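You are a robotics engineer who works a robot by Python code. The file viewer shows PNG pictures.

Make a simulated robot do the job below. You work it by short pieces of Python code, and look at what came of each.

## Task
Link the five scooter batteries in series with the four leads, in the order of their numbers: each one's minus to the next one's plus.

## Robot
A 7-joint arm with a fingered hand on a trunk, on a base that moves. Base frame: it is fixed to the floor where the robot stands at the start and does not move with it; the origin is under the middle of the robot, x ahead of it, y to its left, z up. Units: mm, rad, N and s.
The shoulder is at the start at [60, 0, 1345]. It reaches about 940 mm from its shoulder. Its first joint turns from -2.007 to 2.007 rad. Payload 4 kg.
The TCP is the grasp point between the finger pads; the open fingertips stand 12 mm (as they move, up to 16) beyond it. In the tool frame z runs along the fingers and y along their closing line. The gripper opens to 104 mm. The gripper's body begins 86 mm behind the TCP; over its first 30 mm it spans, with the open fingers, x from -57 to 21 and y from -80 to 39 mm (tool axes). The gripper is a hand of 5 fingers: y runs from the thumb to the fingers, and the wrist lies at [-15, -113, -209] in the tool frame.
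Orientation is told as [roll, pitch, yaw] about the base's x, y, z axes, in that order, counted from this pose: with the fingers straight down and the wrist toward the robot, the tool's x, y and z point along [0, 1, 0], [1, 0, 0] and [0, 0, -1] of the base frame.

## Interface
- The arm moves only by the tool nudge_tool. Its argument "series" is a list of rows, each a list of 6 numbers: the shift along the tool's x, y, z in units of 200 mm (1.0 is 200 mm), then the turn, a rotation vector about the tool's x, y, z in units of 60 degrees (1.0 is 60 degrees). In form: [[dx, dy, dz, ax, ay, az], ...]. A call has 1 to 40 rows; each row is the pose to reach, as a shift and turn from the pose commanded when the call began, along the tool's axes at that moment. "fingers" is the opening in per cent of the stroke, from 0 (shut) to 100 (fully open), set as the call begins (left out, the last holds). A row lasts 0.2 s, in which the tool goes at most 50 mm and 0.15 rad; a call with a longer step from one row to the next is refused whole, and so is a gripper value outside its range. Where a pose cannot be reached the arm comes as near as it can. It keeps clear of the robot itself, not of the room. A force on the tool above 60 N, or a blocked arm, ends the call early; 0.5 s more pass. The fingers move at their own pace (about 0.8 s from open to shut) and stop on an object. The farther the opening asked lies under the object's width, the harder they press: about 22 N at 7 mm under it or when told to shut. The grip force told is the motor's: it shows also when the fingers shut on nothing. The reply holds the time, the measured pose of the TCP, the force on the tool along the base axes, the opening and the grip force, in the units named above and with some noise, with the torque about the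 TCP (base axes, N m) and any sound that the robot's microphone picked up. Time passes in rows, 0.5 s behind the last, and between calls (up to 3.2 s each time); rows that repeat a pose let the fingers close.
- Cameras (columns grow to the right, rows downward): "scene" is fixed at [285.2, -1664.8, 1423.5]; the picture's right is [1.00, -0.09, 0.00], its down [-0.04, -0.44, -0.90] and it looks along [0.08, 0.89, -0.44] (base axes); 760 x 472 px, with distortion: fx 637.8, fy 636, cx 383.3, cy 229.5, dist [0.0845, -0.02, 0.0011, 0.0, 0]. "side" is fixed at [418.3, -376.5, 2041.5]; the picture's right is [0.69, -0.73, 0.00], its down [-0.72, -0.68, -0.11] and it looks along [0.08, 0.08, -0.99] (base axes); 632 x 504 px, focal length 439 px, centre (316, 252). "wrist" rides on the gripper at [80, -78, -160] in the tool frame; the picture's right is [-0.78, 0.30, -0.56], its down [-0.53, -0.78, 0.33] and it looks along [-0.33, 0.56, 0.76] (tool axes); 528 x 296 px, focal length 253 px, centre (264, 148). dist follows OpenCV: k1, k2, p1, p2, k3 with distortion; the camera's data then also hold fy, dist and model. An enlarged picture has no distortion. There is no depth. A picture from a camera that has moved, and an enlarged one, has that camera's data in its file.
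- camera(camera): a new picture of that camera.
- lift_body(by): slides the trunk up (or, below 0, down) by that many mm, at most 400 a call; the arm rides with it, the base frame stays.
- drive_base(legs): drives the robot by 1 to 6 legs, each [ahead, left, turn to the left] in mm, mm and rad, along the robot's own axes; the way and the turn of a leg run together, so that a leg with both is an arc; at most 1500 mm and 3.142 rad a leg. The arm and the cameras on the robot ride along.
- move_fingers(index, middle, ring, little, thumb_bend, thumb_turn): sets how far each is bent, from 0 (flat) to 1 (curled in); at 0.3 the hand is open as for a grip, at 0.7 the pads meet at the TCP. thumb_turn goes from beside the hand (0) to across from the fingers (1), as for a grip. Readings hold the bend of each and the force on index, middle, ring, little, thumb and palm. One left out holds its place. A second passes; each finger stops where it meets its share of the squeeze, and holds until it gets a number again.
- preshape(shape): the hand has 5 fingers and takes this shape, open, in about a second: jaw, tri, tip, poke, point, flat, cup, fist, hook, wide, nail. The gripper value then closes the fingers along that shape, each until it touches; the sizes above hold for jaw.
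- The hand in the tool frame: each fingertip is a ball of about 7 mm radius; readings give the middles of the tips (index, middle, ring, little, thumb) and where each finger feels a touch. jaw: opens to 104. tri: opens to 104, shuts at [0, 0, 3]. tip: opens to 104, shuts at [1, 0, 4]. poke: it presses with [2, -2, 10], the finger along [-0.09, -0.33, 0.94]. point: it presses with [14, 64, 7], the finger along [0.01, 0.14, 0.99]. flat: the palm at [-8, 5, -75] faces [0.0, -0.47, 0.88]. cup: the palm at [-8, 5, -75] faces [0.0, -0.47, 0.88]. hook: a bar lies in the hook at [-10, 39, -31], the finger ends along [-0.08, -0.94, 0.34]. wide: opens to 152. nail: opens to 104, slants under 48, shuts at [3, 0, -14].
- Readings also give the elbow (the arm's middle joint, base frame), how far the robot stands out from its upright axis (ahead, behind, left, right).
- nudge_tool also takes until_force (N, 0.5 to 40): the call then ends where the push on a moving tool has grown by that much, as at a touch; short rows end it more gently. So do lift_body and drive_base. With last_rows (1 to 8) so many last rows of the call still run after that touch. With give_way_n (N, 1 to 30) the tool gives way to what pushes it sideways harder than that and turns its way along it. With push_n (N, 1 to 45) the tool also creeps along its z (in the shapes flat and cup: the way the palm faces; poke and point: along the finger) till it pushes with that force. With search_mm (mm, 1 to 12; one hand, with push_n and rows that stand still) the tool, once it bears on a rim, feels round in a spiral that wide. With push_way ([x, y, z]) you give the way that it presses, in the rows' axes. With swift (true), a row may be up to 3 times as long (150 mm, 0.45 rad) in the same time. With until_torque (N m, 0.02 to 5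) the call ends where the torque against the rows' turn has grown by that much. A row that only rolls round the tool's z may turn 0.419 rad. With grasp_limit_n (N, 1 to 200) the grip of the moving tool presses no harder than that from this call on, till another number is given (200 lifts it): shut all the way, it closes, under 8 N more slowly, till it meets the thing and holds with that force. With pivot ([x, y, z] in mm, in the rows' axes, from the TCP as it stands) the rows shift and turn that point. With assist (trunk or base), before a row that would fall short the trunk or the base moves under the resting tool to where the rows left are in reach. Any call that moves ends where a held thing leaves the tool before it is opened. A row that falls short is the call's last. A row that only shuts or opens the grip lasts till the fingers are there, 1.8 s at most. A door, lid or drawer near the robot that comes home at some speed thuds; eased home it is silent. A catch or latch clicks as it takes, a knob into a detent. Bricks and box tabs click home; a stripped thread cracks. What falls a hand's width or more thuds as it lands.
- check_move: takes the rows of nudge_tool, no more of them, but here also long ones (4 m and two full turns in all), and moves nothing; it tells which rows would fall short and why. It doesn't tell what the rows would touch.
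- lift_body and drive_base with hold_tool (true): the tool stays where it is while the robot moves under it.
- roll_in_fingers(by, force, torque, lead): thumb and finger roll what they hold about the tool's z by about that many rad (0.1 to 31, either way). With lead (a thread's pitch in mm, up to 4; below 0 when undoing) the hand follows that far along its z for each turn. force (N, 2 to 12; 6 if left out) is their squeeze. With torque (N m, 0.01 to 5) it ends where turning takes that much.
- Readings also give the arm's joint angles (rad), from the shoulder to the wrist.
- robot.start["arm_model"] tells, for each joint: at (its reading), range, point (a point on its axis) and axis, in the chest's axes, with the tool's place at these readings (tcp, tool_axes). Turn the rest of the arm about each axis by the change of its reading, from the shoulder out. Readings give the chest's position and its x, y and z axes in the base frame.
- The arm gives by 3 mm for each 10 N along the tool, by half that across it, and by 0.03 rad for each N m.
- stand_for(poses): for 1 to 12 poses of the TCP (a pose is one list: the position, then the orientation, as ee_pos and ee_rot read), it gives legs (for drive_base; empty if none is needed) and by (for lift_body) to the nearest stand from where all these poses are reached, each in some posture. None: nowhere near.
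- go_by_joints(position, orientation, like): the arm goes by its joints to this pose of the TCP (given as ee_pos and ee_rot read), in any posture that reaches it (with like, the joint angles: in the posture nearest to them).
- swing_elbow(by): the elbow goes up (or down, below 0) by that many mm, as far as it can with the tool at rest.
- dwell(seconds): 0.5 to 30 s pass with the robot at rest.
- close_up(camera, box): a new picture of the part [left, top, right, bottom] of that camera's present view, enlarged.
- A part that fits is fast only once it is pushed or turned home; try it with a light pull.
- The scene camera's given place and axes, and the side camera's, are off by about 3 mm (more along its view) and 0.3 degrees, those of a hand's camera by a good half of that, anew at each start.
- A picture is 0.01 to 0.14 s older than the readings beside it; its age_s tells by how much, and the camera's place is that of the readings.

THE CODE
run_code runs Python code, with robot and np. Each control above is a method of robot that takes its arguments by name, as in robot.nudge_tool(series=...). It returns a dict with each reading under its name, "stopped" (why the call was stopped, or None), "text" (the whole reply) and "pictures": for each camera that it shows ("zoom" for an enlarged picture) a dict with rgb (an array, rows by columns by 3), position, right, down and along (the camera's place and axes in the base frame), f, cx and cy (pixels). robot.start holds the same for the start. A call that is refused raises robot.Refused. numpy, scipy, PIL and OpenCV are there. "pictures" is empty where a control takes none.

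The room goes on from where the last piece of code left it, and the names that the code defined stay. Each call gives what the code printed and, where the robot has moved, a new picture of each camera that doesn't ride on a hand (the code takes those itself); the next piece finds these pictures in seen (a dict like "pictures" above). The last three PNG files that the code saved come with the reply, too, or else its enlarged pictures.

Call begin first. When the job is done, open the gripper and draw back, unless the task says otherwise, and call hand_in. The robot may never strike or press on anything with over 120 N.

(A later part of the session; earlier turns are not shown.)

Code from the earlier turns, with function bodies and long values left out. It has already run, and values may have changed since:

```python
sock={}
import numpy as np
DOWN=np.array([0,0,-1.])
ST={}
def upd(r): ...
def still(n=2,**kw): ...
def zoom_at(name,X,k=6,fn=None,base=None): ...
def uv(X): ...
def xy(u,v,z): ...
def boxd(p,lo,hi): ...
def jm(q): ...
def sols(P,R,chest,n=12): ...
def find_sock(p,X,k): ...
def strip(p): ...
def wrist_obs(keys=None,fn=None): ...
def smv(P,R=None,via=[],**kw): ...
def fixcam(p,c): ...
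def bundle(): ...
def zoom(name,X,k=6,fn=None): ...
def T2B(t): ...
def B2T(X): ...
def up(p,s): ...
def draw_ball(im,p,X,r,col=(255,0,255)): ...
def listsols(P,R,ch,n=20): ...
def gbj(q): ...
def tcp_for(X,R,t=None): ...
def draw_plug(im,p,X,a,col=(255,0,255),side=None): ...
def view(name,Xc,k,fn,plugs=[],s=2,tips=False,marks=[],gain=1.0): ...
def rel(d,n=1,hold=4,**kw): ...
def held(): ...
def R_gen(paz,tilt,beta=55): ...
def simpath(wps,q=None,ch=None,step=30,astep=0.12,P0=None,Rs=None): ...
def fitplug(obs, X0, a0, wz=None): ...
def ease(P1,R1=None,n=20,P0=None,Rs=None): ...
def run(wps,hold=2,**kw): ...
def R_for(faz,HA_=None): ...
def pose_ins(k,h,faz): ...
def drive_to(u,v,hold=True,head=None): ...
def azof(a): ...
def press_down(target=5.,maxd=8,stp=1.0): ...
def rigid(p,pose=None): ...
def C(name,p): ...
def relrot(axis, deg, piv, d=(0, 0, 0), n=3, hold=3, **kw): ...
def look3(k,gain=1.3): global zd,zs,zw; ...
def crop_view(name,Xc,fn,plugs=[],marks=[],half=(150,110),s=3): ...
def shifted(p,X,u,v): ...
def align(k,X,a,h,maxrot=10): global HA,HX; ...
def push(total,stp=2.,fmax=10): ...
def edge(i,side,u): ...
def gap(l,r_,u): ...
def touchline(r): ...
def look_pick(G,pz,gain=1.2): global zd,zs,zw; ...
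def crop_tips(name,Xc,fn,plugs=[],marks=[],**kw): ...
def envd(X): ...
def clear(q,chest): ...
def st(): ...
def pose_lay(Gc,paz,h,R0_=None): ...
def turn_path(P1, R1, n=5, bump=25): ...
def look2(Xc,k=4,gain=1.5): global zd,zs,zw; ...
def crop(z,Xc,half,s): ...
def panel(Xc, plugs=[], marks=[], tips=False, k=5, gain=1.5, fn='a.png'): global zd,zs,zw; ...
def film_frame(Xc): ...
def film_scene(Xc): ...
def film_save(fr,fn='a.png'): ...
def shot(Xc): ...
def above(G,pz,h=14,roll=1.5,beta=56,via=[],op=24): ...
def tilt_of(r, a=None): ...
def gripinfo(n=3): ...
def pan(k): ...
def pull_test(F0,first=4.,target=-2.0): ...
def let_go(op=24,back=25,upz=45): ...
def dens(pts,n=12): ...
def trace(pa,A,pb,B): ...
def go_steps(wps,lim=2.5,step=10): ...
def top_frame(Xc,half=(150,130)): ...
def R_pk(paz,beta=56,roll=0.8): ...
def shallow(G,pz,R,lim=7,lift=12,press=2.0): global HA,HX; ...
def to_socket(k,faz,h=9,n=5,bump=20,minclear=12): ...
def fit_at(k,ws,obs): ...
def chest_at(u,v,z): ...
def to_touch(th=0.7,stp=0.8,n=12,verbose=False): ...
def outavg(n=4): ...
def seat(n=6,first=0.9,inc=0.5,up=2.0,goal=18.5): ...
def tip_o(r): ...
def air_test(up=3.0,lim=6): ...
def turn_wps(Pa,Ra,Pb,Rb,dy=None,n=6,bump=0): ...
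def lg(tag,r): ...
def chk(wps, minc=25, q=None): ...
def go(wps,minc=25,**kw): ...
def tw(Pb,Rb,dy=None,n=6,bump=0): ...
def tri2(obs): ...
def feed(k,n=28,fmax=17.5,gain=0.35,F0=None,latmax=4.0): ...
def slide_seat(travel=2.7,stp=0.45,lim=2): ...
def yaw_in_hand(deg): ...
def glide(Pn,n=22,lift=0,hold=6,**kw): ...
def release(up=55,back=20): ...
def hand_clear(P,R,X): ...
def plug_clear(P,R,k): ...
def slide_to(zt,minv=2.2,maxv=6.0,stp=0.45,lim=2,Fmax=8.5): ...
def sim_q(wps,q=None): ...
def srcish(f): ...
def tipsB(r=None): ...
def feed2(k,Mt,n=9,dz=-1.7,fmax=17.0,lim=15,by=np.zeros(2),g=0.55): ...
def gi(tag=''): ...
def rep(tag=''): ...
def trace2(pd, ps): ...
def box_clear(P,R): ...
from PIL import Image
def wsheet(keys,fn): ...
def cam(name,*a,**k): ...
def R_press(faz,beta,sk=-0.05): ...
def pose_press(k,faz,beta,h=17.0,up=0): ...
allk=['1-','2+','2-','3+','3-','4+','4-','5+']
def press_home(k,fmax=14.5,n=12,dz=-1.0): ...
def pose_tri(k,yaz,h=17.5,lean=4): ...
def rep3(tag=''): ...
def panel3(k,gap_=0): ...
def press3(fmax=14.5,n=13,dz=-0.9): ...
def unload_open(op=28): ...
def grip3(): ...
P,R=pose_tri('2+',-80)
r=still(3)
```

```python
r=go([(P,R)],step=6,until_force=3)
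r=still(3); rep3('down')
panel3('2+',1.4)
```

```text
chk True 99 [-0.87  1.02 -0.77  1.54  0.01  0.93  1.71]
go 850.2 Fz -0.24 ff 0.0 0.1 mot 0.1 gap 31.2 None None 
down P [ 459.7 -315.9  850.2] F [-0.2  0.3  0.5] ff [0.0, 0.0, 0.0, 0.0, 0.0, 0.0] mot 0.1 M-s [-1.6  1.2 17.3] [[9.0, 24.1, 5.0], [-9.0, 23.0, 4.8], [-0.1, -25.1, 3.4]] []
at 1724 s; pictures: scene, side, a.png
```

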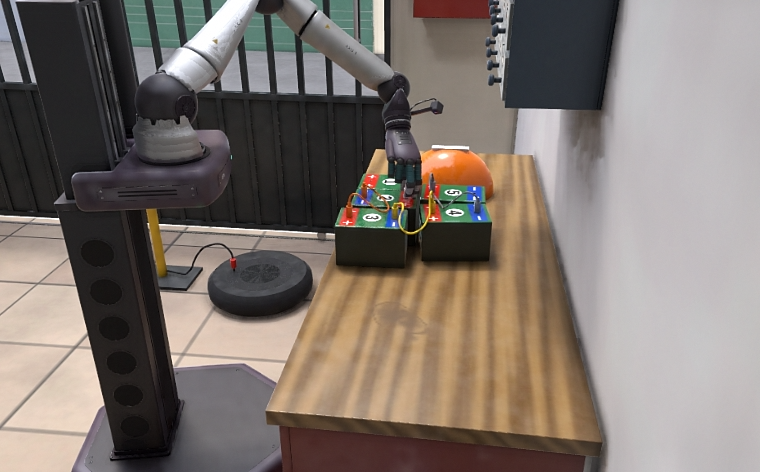

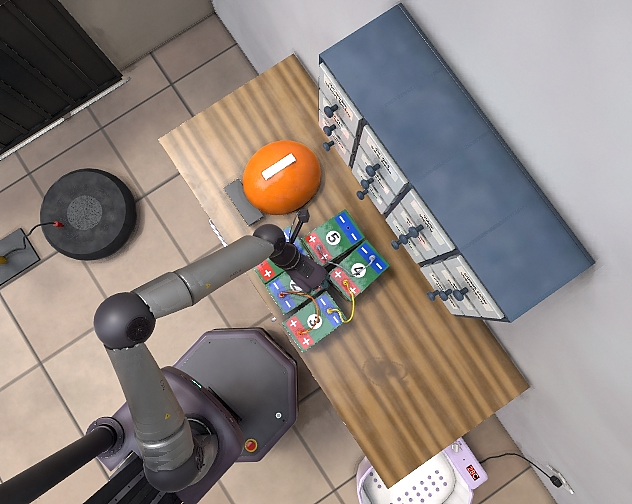

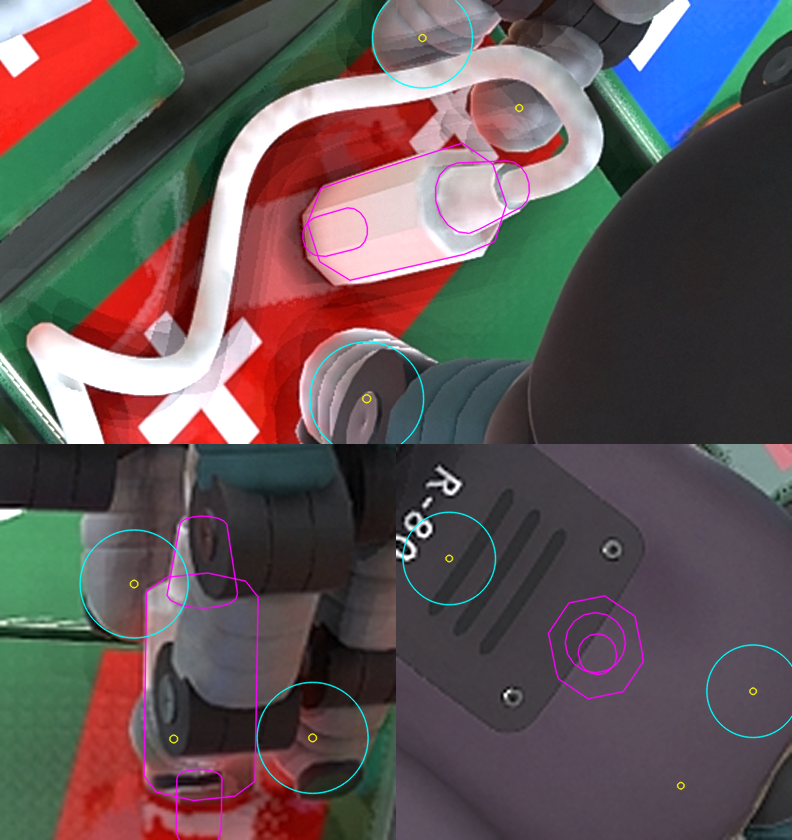

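```python
r=rel([1.0,-0.6,0],hold=2); rep3('c')
ok=grip3(); print(ok)
if ok:
    sn=press3(fmax=14); print('snap',sn)
panel3('2+',0)
```

```text
c P [ 460.8 -316.9  850.4] F [-0.2  0.1 -0. ] ff [0.0, 0.0, 0.0, 0.0, 0.1, 0.0] mot 0.1 M-s [-0.5  0.2 17.5] [[9.0, 24.1, 5.0], [-9.0, 23.0, 4.8], [-0.1, -25.1, 3.4]] []
4 P [ 460.8 -316.9  850.7] F [-0.4  0.4  0.9] ff [1.4, 3.2, 0.0, 0.0, 5.0, 0.1] mot 2.9 M-s [-0.5  1.4 18. ] [[8.0, 7.7, 4.1], [-8.0, 9.7, 5.1], [0.2, -12.6, 3.4]] []
8 P [ 460.7 -317.1  850.8] F [-0.   1.1  2.6] ff [3.9, 5.9, 0.0, 0.1, 10.5, 0.0] mot 7.6 M-s [-0.7  0.9 17.3] [[9.1, 6.8, 4.5], [-9.1, 10.2, 5.8], [0.0, -11.8, 4.3]] []
13 P [ 460.7 -317.4  850.6] F [0.1 1.4 2.9] ff [6.1, 8.7, 0.0, 0.0, 14.8, 0.1] mot 12.9 M-s [-0.2  0.9 17.4] [[9.4, 6.0, 3.8], [-7.3, 10.2, 5.4], [0.0, -11.8, 4.3]] []
True
0 P [ 460.7 -317.4  850.4] F [0.2 0.6 5.4] ff [6.3, 9.0, 0.1, 0.0, 15.0, 0.0] mot 12.6 M-s [-0.2  0.9 17.2] [[9.4, 6.0, 3.8], [-7.3, 10.2, 5.4], [0.0, -11.8, 4.3]] []
1 P [ 460.7 -317.4  850.2] F [-0.1  0.9  6.2] ff [6.4, 9.2, 0.1, 0.0, 15.5, 0.0] mot 12.6 M-s [-0.2  0.9 17. ] [[9.4, 6.0, 3.8], [-7.3, 10.2, 5.4], [0.0, -11.8, 4.3]] []
2 P [ 460.9 -317.4  850. ] F [0.  0.6 8.6] ff [6.5, 9.6, 0.0, 0.1, 16.1, 0.0] mot 13.1 M-s [-0.2  0.9 17.2] [[9.4, 6.0, 3.8], [-8.1, 9.9, 3.9], [0.0, -11.8, 4.3]] []
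3 P [ 461.1 -317.4  849.9] F [-0.3  1.6  9.8] ff [6.4, 9.8, 0.0, 0.0, 16.1, 0.1] mot 12.8 M-s [ 0.   0.9 17.1] [[9.4, 6.0, 3.8], [-8.1, 9.9, 3.9], [0.0, -11.8, 4.3]] []
4 P [ 461.9 -318.1  848.3] F [-0.5  1.3 10.6] ff [6.3, 10.0, 0.0, 0.0, 16.6, 0.1] mot 13.2 M-s [ 0.8  0.2 15.5] [[9.4, 6.0, 3.8], [-8.1, 9.9, 3.9], [0.0, -11.8, 4.3]] []
5 P [ 462.  -318.   847.8] F [-1.   1.6 11.5] ff [6.3, 10.4, 0.0, 0.0, 16.8, 0.0] mot 13.4 M-s [ 0.9  0.5 15. ] [[9.4, 6.0, 3.8], [-8.2, 9.3, 3.6], [0.0, -11.8, 4.3]] []
6 P [ 463.2 -316.1  847.5] F [-1.5  1.7 13.9] ff [6.4, 11.2, 0.0, 0.0, 17.6, 0.0] mot 13.2 M-s [ 2.1  2.4 14.7] [[9.4, 6.0, 3.8], [-8.2, 9.3, 3.6], [0.0, -11.8, 4.3]] []
7 P [ 463.2 -316.1  847.4] F [-1.6  2.  13.9] ff [6.4, 11.5, 0.1, 0.0, 17.7, 0.1] mot 13.0 M-s [ 1.8  2.6 14.5] [[8.6, 4.7, 4.6], [-8.2, 9.3, 3.6], [0.0, -11.8, 4.3]] []
8 P [ 463.2 -316.   847.2] F [-1.7  2.2 15.7] ff [6.6, 12.2, 0.0, 0.0, 18.1, 0.0] mot 13.1 M-s [ 1.8  2.7 14.3] [[8.6, 4.7, 4.6], [-8.2, 9.3, 3.6], [0.0, -11.8, 4.3]] []
snap False
at 1737 s; pictures: scene, side, a.png
```

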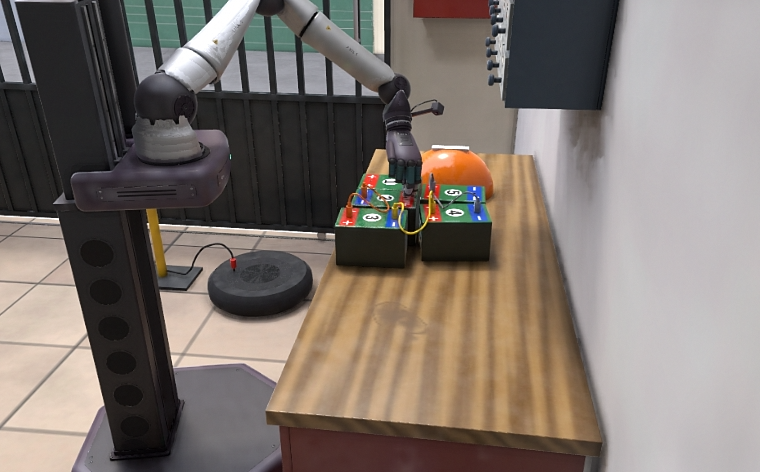

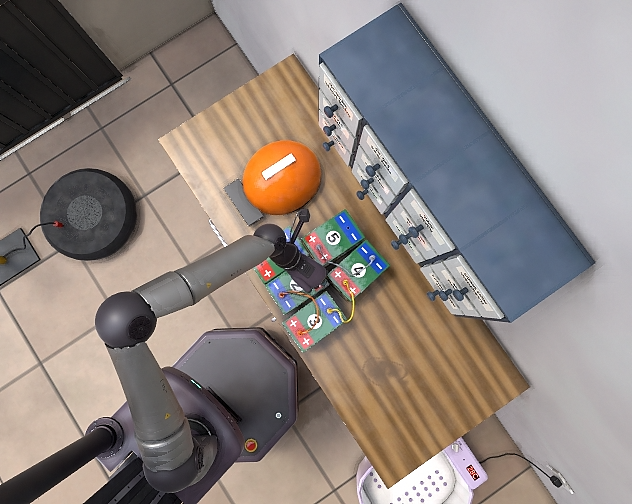

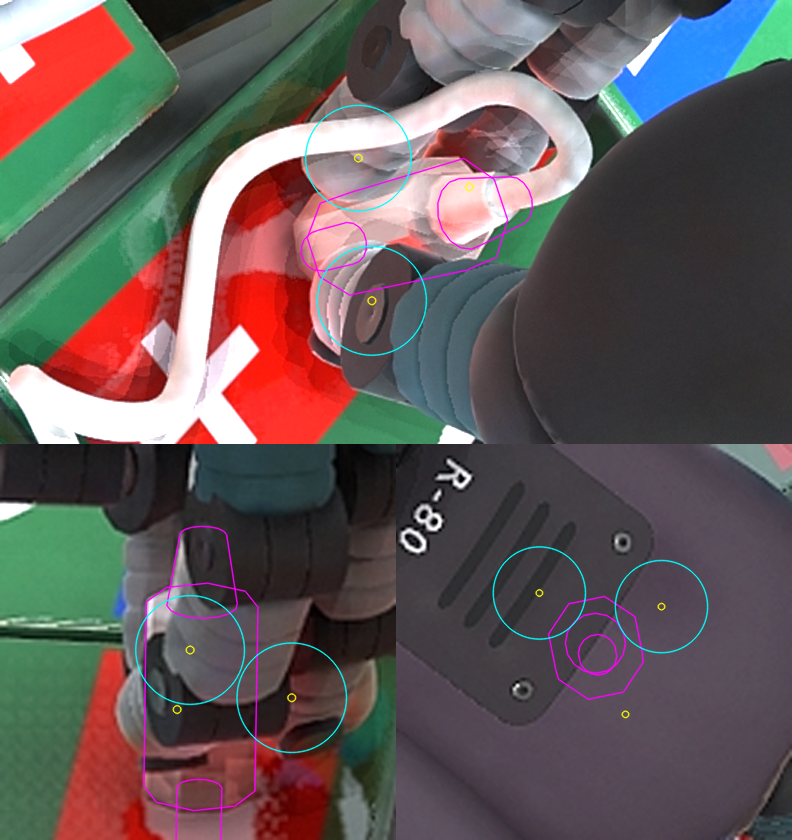

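```python
unload_open(32)
r=go([(ST['P']+[0,0,75],ST['R'])],step=7); rep3('up')
panel3('2+',0)
for a in range(-180,180,20):
    P,R=pose_tri('4+',a)
    print(a,{k:round(float(plug_clear(P,R,k)),1) for k in allk if k!='4+' and plug_clear(P,R,k)<40}, sim_q(tw(P+[0,0,72],R)))
```

```text
un P [ 462.9 -315.9  847.4] F [ 0.2  1.6 12.7] ff [7.1, 11.5, 0.0, 0.0, 17.0, 0.1] mot 13.1 M-s [ 1.5  2.8 14.5] [[8.6, 4.7, 4.6], [-8.2, 9.3, 3.6], [0.0, -11.8, 4.3]] []
un P [ 462.9 -315.7  847.9] F [-0.4  0.2  7.3] ff [7.0, 11.3, 0.1, 0.0, 15.3, 0.0] mot 12.5 M-s [ 1.7  2.4 15.3] [[8.6, 6.2, 3.1], [-8.1, 10.6, 3.9], [0.0, -11.8, 4.3]] []
un P [ 461.3 -316.9  848.5] F [-0.1  0.1  3.3] ff [6.9, 10.5, 0.0, 0.0, 14.8, 0.1] mot 13.5 M-s [ 0.1  1.2 15.9] [[8.6, 6.2, 3.1], [-8.1, 10.6, 3.9], [0.0, -11.8, 4.3]] []
open P [ 461.9 -316.4  848.8] F [-0.1  0.3  0.9] ff [0.0, 0.0, 0.0, 0.0, 0.1, 0.1] mot 0.0 M-s [ 0.7  0.2 16.7] [[9.2, 23.7, 3.4], [-9.0, 24.1, 3.3], [-0.3, -24.3, 3.5]] []
chk True 93 [-0.9   0.88 -0.83  1.53 -0.04  1.05  1.66]
go 921.5 Fz 0.48 ff 0.1 0.0 mot 0.1 gap 33.6 None None 
up P [ 461.6 -315.9  921.5] F [-0.1  0.2  0.8] ff [0.1, 0.0, 0.1, 0.0, 0.0, 0.0] mot 0.1 M-s [ 0.4  0.7 89.4] [[9.2, 23.7, 3.4], [-9.0, 24.1, 3.3], [-0.3, -24.3, 3.5]] []
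-180 {'3-': 35.6} (True, -45, np.float64(1.12), array([-0.15,  1.16, -0.49,  0.76,  0.4 ,  1.95,  2.93]))
-160 {'3-': 37.9} (True, -43, np.float64(1.14), array([-0.33,  1.22, -0.85,  0.8 ,  0.49,  1.93,  2.5 ]))
-140 {} (True, -27, np.float64(1.11), array([-0.44,  1.18, -0.85,  0.92,  0.33,  1.76,  2.21]))
-120 {} (True, 8, np.float64(1.13), array([-0.54,  1.11, -0.85,  1.08,  0.19,  1.54,  1.95]))
-100 {} (True, 23, np.float64(1.09), array([-0.63,  1.02, -0.84,  1.26,  0.08,  1.27,  1.72]))
-80 {} (True, 46, np.float64(0.99), array([-0.69,  0.93, -0.81,  1.44, -0.03,  0.99,  1.51]))
-60 {} (True, 77, np.float64(0.7), array([-0.7 ,  0.82, -0.77,  1.6 , -0.13,  0.7 ,  1.29]))
-40 {} (True, 97, np.float64(0.43), array([-0.63,  0.72, -0.68,  1.73, -0.23,  0.43,  1.04]))
-20 {} (True, 98, np.float64(0.22), array([-0.42,  0.6 , -0.46,  1.81, -0.32,  0.22,  0.73]))
0 {'3-': 39.8} (True, 101, np.float64(0.12), array([ 0.05,  0.54,  0.02,  1.84, -0.41,  0.12,  0.34]))
20 {'3-': 35.7} (True, 101, np.float64(0.11), array([ 0.6 ,  0.65,  0.63,  1.81, -0.52,  0.2 , -0.09]))
40 {'3-': 39.0} (True, 103, np.float64(0.1), array([ 0.89,  0.89,  1.02,  1.71, -0.6 ,  0.42, -0.5 ]))
60 {} (True, 76, np.float64(0.09), array([ 0.96,  1.11,  1.22,  1.58, -0.63,  0.72, -0.88]))
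80 {} (True, 37, np.float64(0.09), array([ 0.93,  1.25,  1.32,  1.41, -0.63,  1.02, -1.22]))
100 {} (False, -40, np.float64(1.13), array([-0.47,  1.33, -1.4 ,  1.74,  1.68,  1.95,  2.94]))
120 {} (False, -43, np.float64(1.14), array([-0.43,  1.28, -1.33,  1.48,  1.44,  1.95,  2.94]))
140 {} (False, -43, np.float64(1.13), array([-0.4 ,  1.26, -1.24,  1.24,  1.24,  1.95,  2.94]))
160 {} (False, -43, np.float64(1.14), array([-0.32,  1.21, -1.01,  0.97,  0.93,  1.95,  2.94]))
at 1743 s; pictures: scene, side, a.png
```

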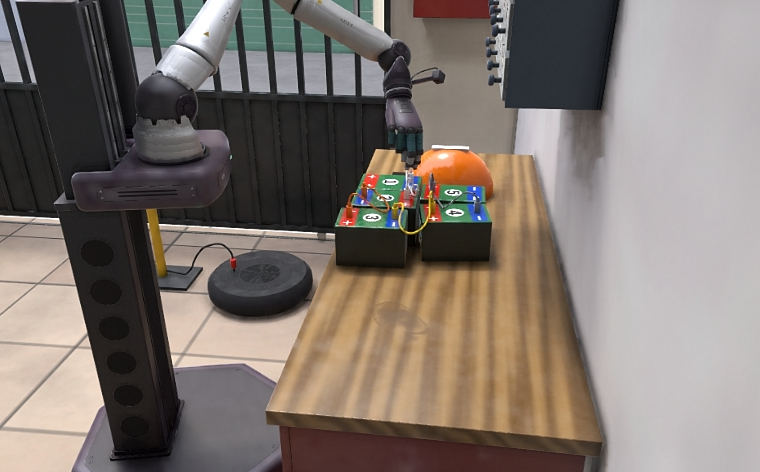

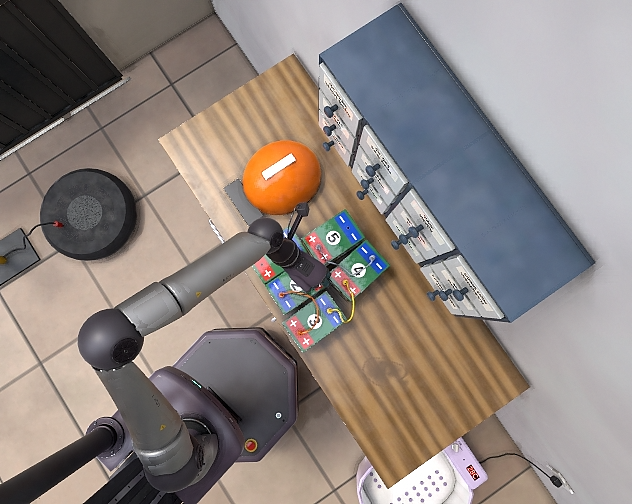

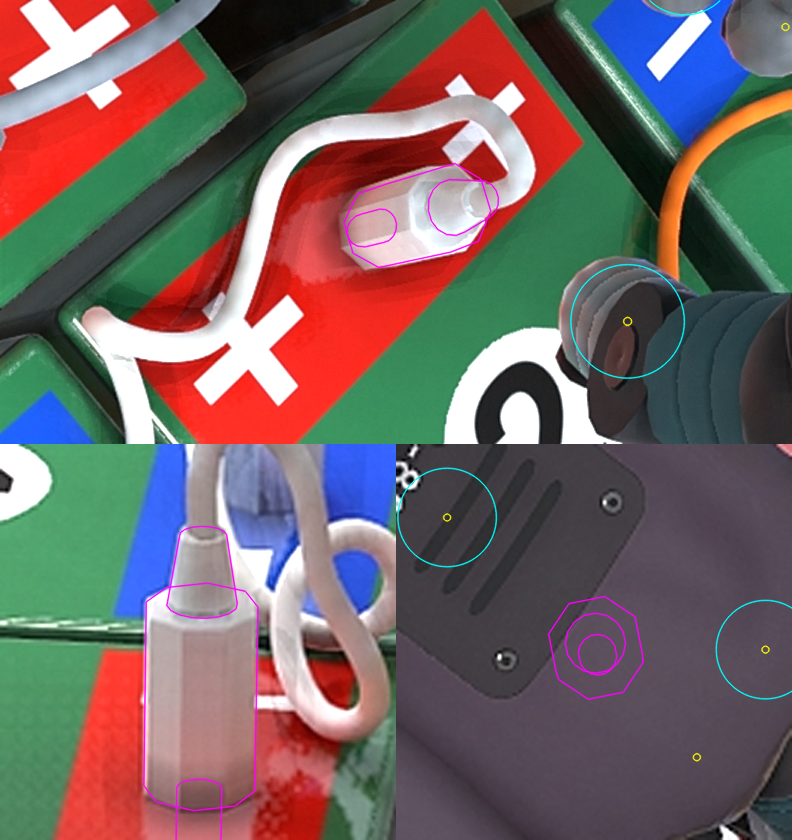

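```python
print(allk)
ims=[]
for k in ['1-','2+','2-','3+','3-','4+','4-','5+']:
    z=zoom('scene',sock[k]+[0,0,18],6)
    # crop around the plug
    im=np.ascontiguousarray(np.clip(z['rgb']*1.25,0,255).astype(np.uint8))
    z2=up(z,3)
    im=np.ascontiguousarray(np.clip(z2['rgb']*1.25,0,255).astype(np.uint8))
    draw_plug(im,z2,sock[k]+[0,0,12.7],DOWN)
    h,w=im.shape[:2]
    ims.append(im[h//2-220:h//2+220,w//2-130:w//2+130])
Image.fromarray(np.vstack([np.hstack(ims[:4]),np.hstack(ims[4:])])).save('a.png')
```

```text
['1-', '2+', '2-', '3+', '3-', '4+', '4-', '5+']
at 1743 s; pictures: a.png
```

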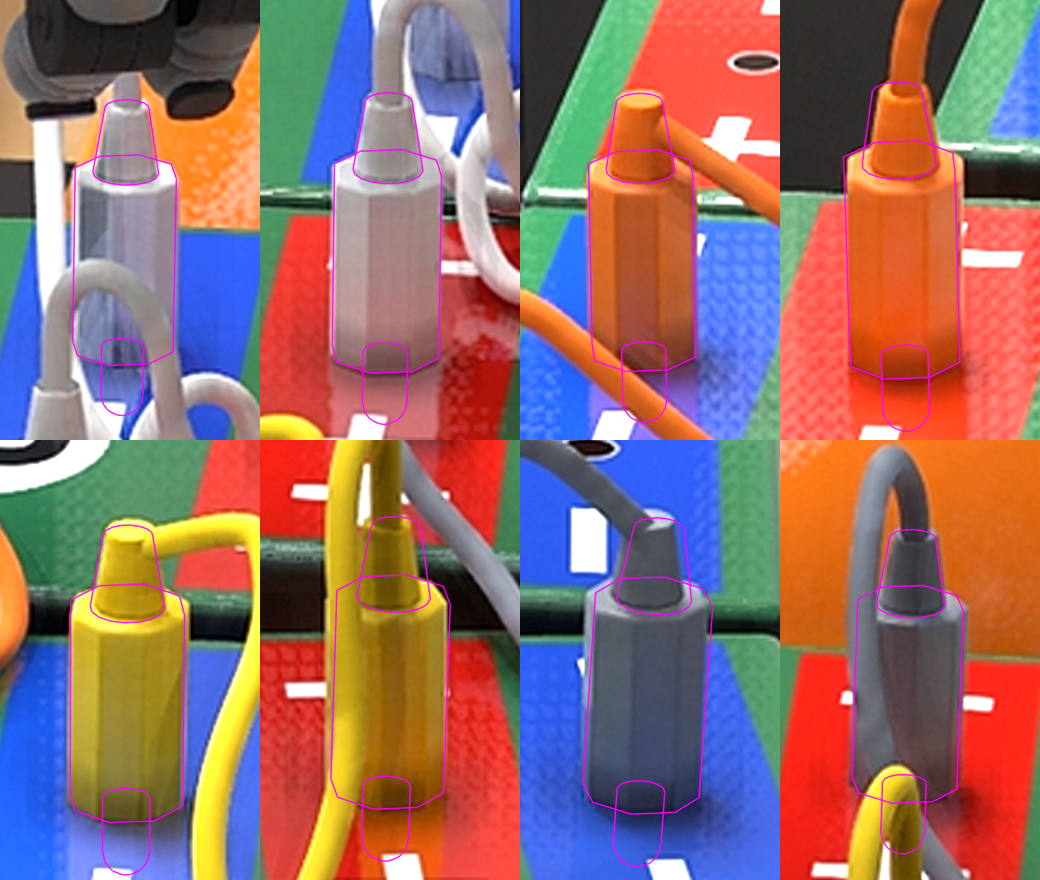

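```python
Pb=ST['P']+[0,0,70]
r=go([(Pb,ST['R'])],step=14)
P,R=pose_tri('2+',-45)
Pt=np.array(xy(330,-330,1010))
w=tw(Pt,R); print(sim_q(w))
r=go(w,step=20)
r=robot.preshape(shape='jaw'); upd(r)
r=still(5,fingers=100); print(r['text'][:600])
```

```text
chk True 80 [-0.93  0.77 -0.88  1.48 -0.08  1.19  1.6 ]
go 991.4 Fz 0.42 ff 0.0 0.0 mot 0.1 gap 33.6 None None 
(True, 100, np.float64(0.85), array([-1.01, -0.25, -0.59,  2.41, -0.96,  1.  ,  1.76]))
chk True 100 [-1.01 -0.25 -0.59  2.41 -0.96  1.    1.76]
go 1012.4 Fz 0.11 ff 0.0 0.1 mot 0.0 gap 33.6 None None 
clock: 1750.1
ee_pos: [248.6, -395.0, 1012.5]
ee_rot: [-0.07, 0.008, -0.783]
contact_force: [-0.3, 0.8, 0.7]
mean force: [0.11, -0.2, -0.22]
torque: [-0.01, 0.01, -0.02]
finger_gap: 96.4
finger_force: 0.1
shape: jaw
bend: [0.31, 0.3, 0.3, 0.32, 0.34, 0.97]
finger forces: [0.1, 0.0, 0.1, 0.1, 0.0, 0.0]
fingertips: [[5.8, 58.3, 2.6], [-11.1, 59.4, 4.6], [-27.0, 60.5, 0.7], [-43.2, 55.0, -17.3], [0.3, -60.5, 1.6]]
joint angles: [-1.239, -0.314, -0.775, 2.407, -1.009, 1.077, 1.801]
elbow: [-65.8, -492.5, 1416.7]
joints allow a turn about the tool's z of: [3.142, -0.175]
trunk travel left (down, up
at 1750 s; pictures: scene, side
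```

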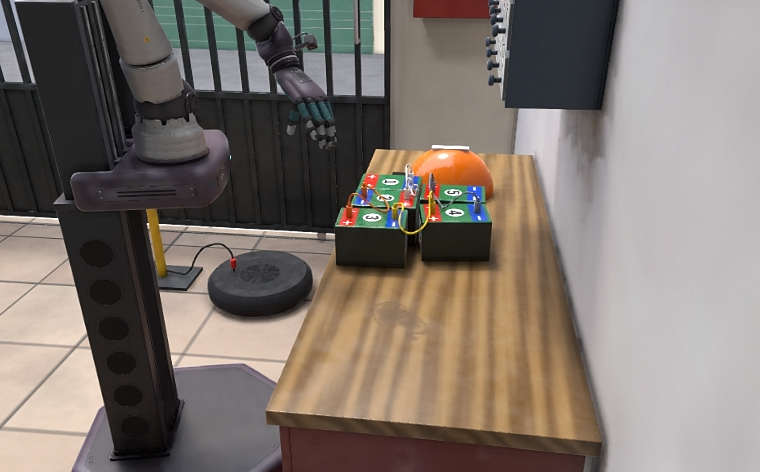

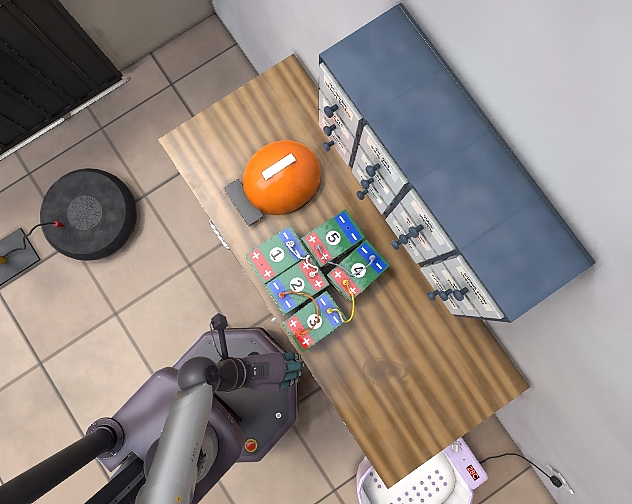

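```python
r=robot.dwell(seconds=8); print([l for l in r['text'].split('\n') if 'heard' in l.lower()])
sp=robot.start['pictures']; print(list(sp))
a=robot.camera(camera='scene')['pictures']['scene']['rgb']; b=robot.camera(camera='side')['pictures']['side']['rgb']
top=np.hstack([sp['scene']['rgb'],a]); bot=np.hstack([sp['side']['rgb'],b])
W=max(top.shape[1],bot.shape[1]); pad=lambda x: np.pad(x,((0,0),(0,W-x.shape[1]),(0,0)))
Image.fromarray(np.vstack([pad(top),pad(bot)]).astype(np.uint8)).save('cmp.png')
z=robot.close_up(camera='side',box=[240,205,400,355])['pictures']['zoom']
Image.fromarray(z['rgb'].astype(np.uint8)).resize((z['rgb'].shape[1]*3//2,z['rgb'].shape[0]*3//2),Image.LANCZOS).save('top.png')
ims=[]
for k in allk:
    z2=up(zoom('scene',sock[k]+[0,0,18],6),3)
    im=np.ascontiguousarray(np.clip(z2['rgb']*1.25,0,255).astype(np.uint8))
    draw_plug(im,z2,sock[k]+[0,0,12.7],DOWN)
    h,w=im.shape[:2]
    ims.append(im[h//2-220:h//2+220,w//2-130:w//2+130])
Image.fromarray(np.vstack([np.hstack(ims[:4]),np.hstack(ims[4:])])).save('a.png')
```

```text
[]
['scene', 'wrist', 'side']
at 1775 s; pictures: scene, side, cmp.png, top.png, a.png
```

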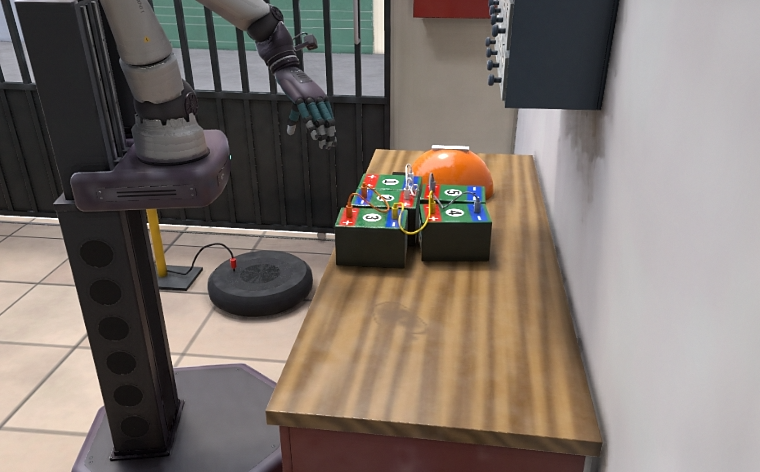

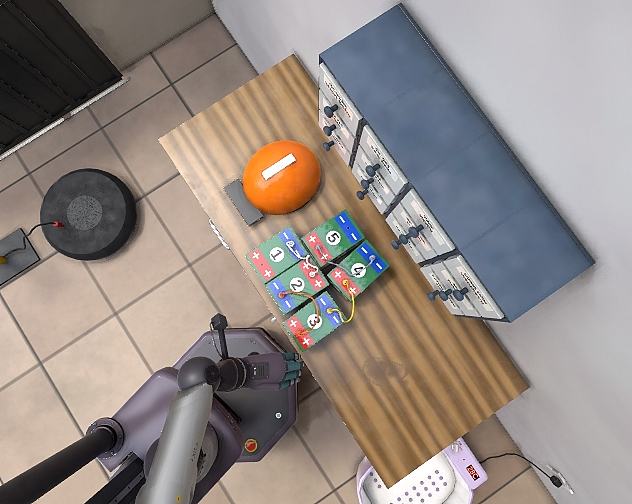

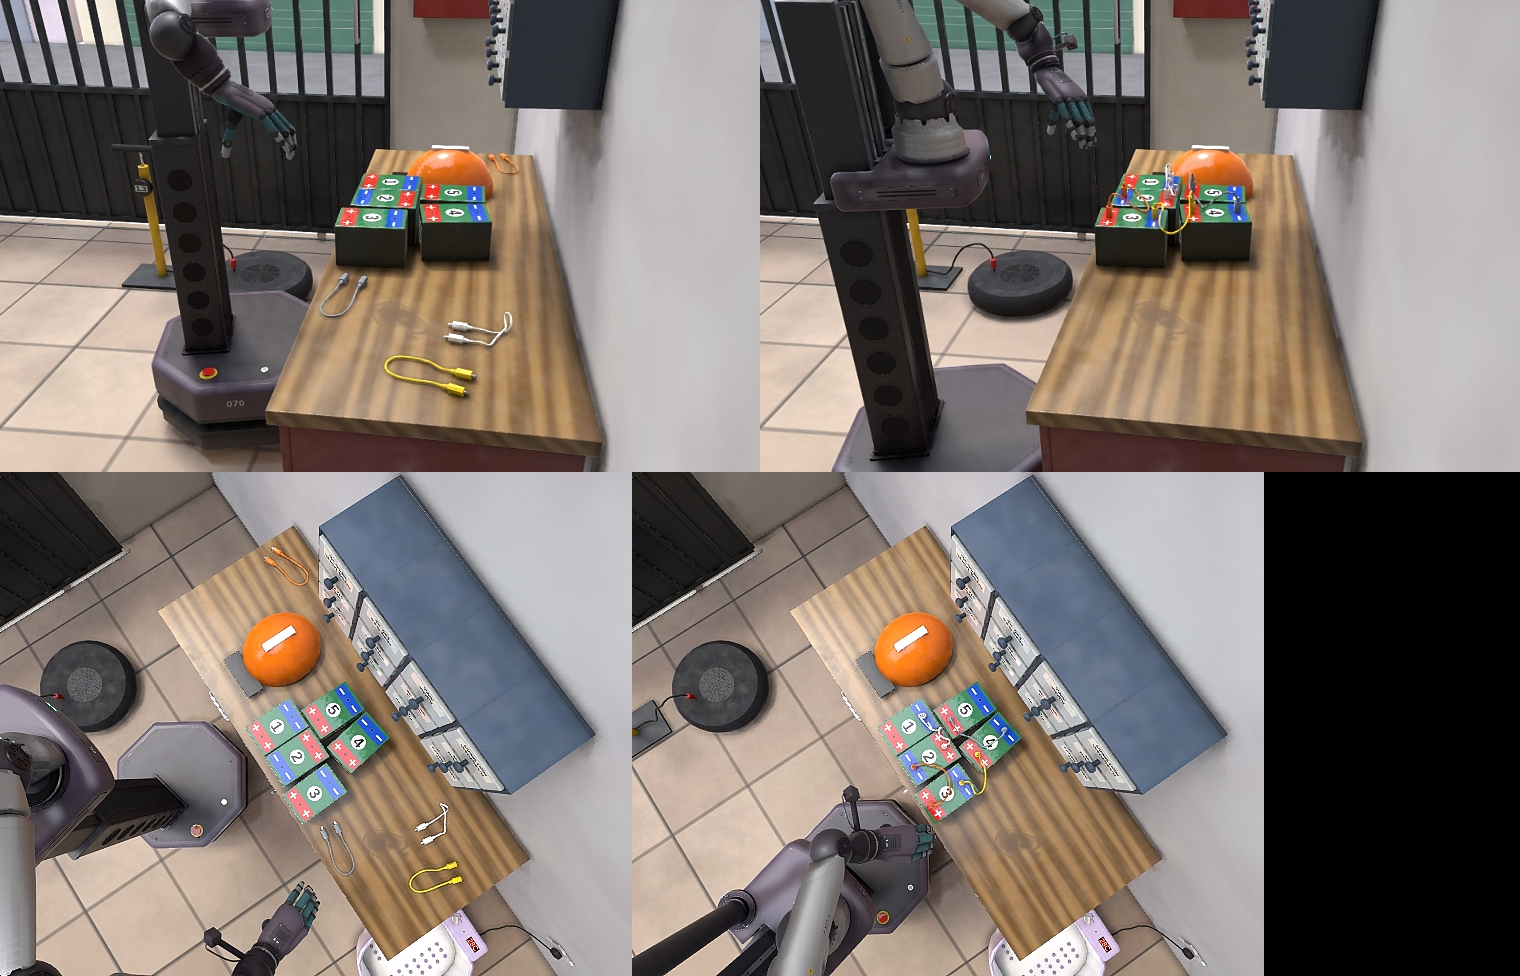

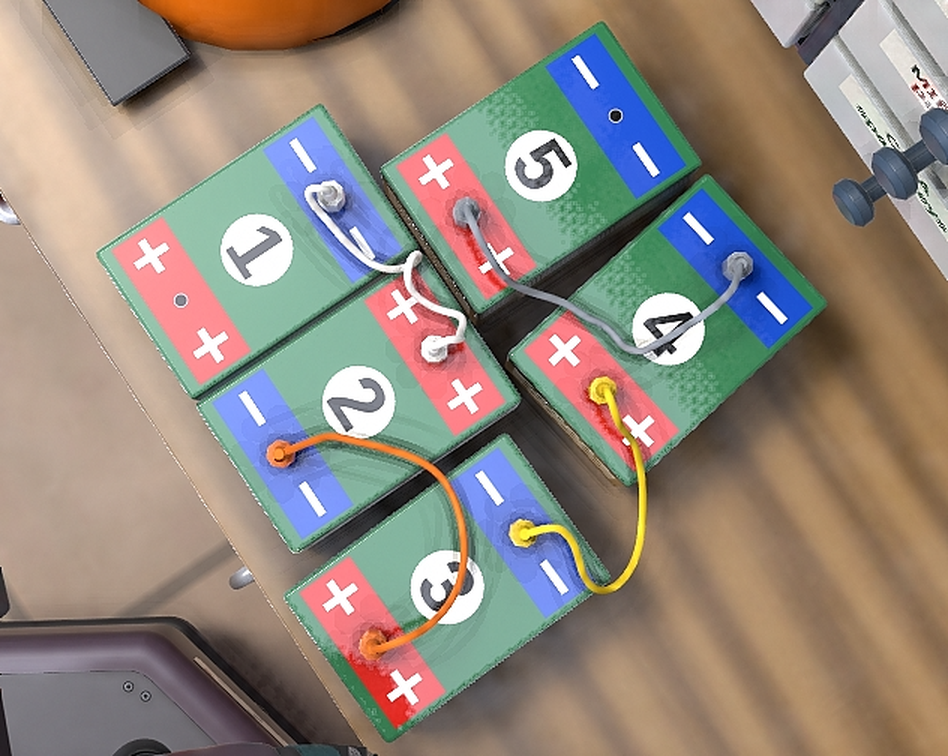

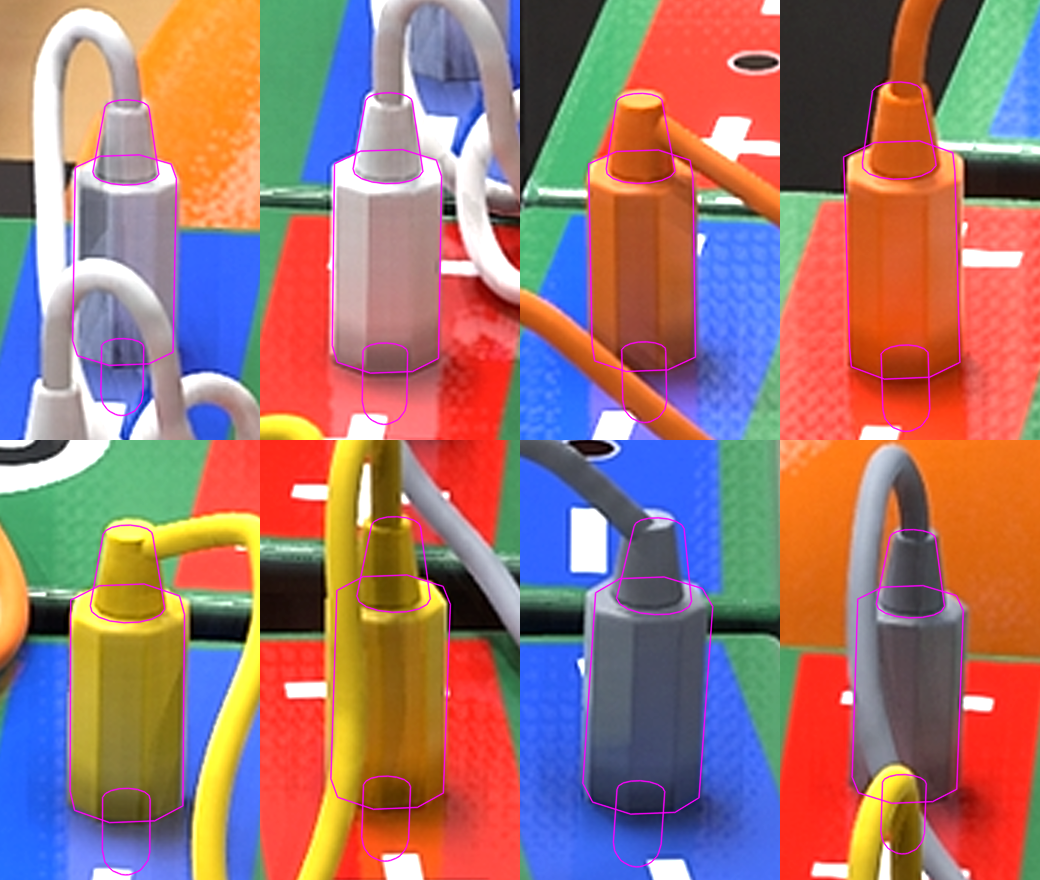

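Request:
hand_in()

```text
Handed in.
```

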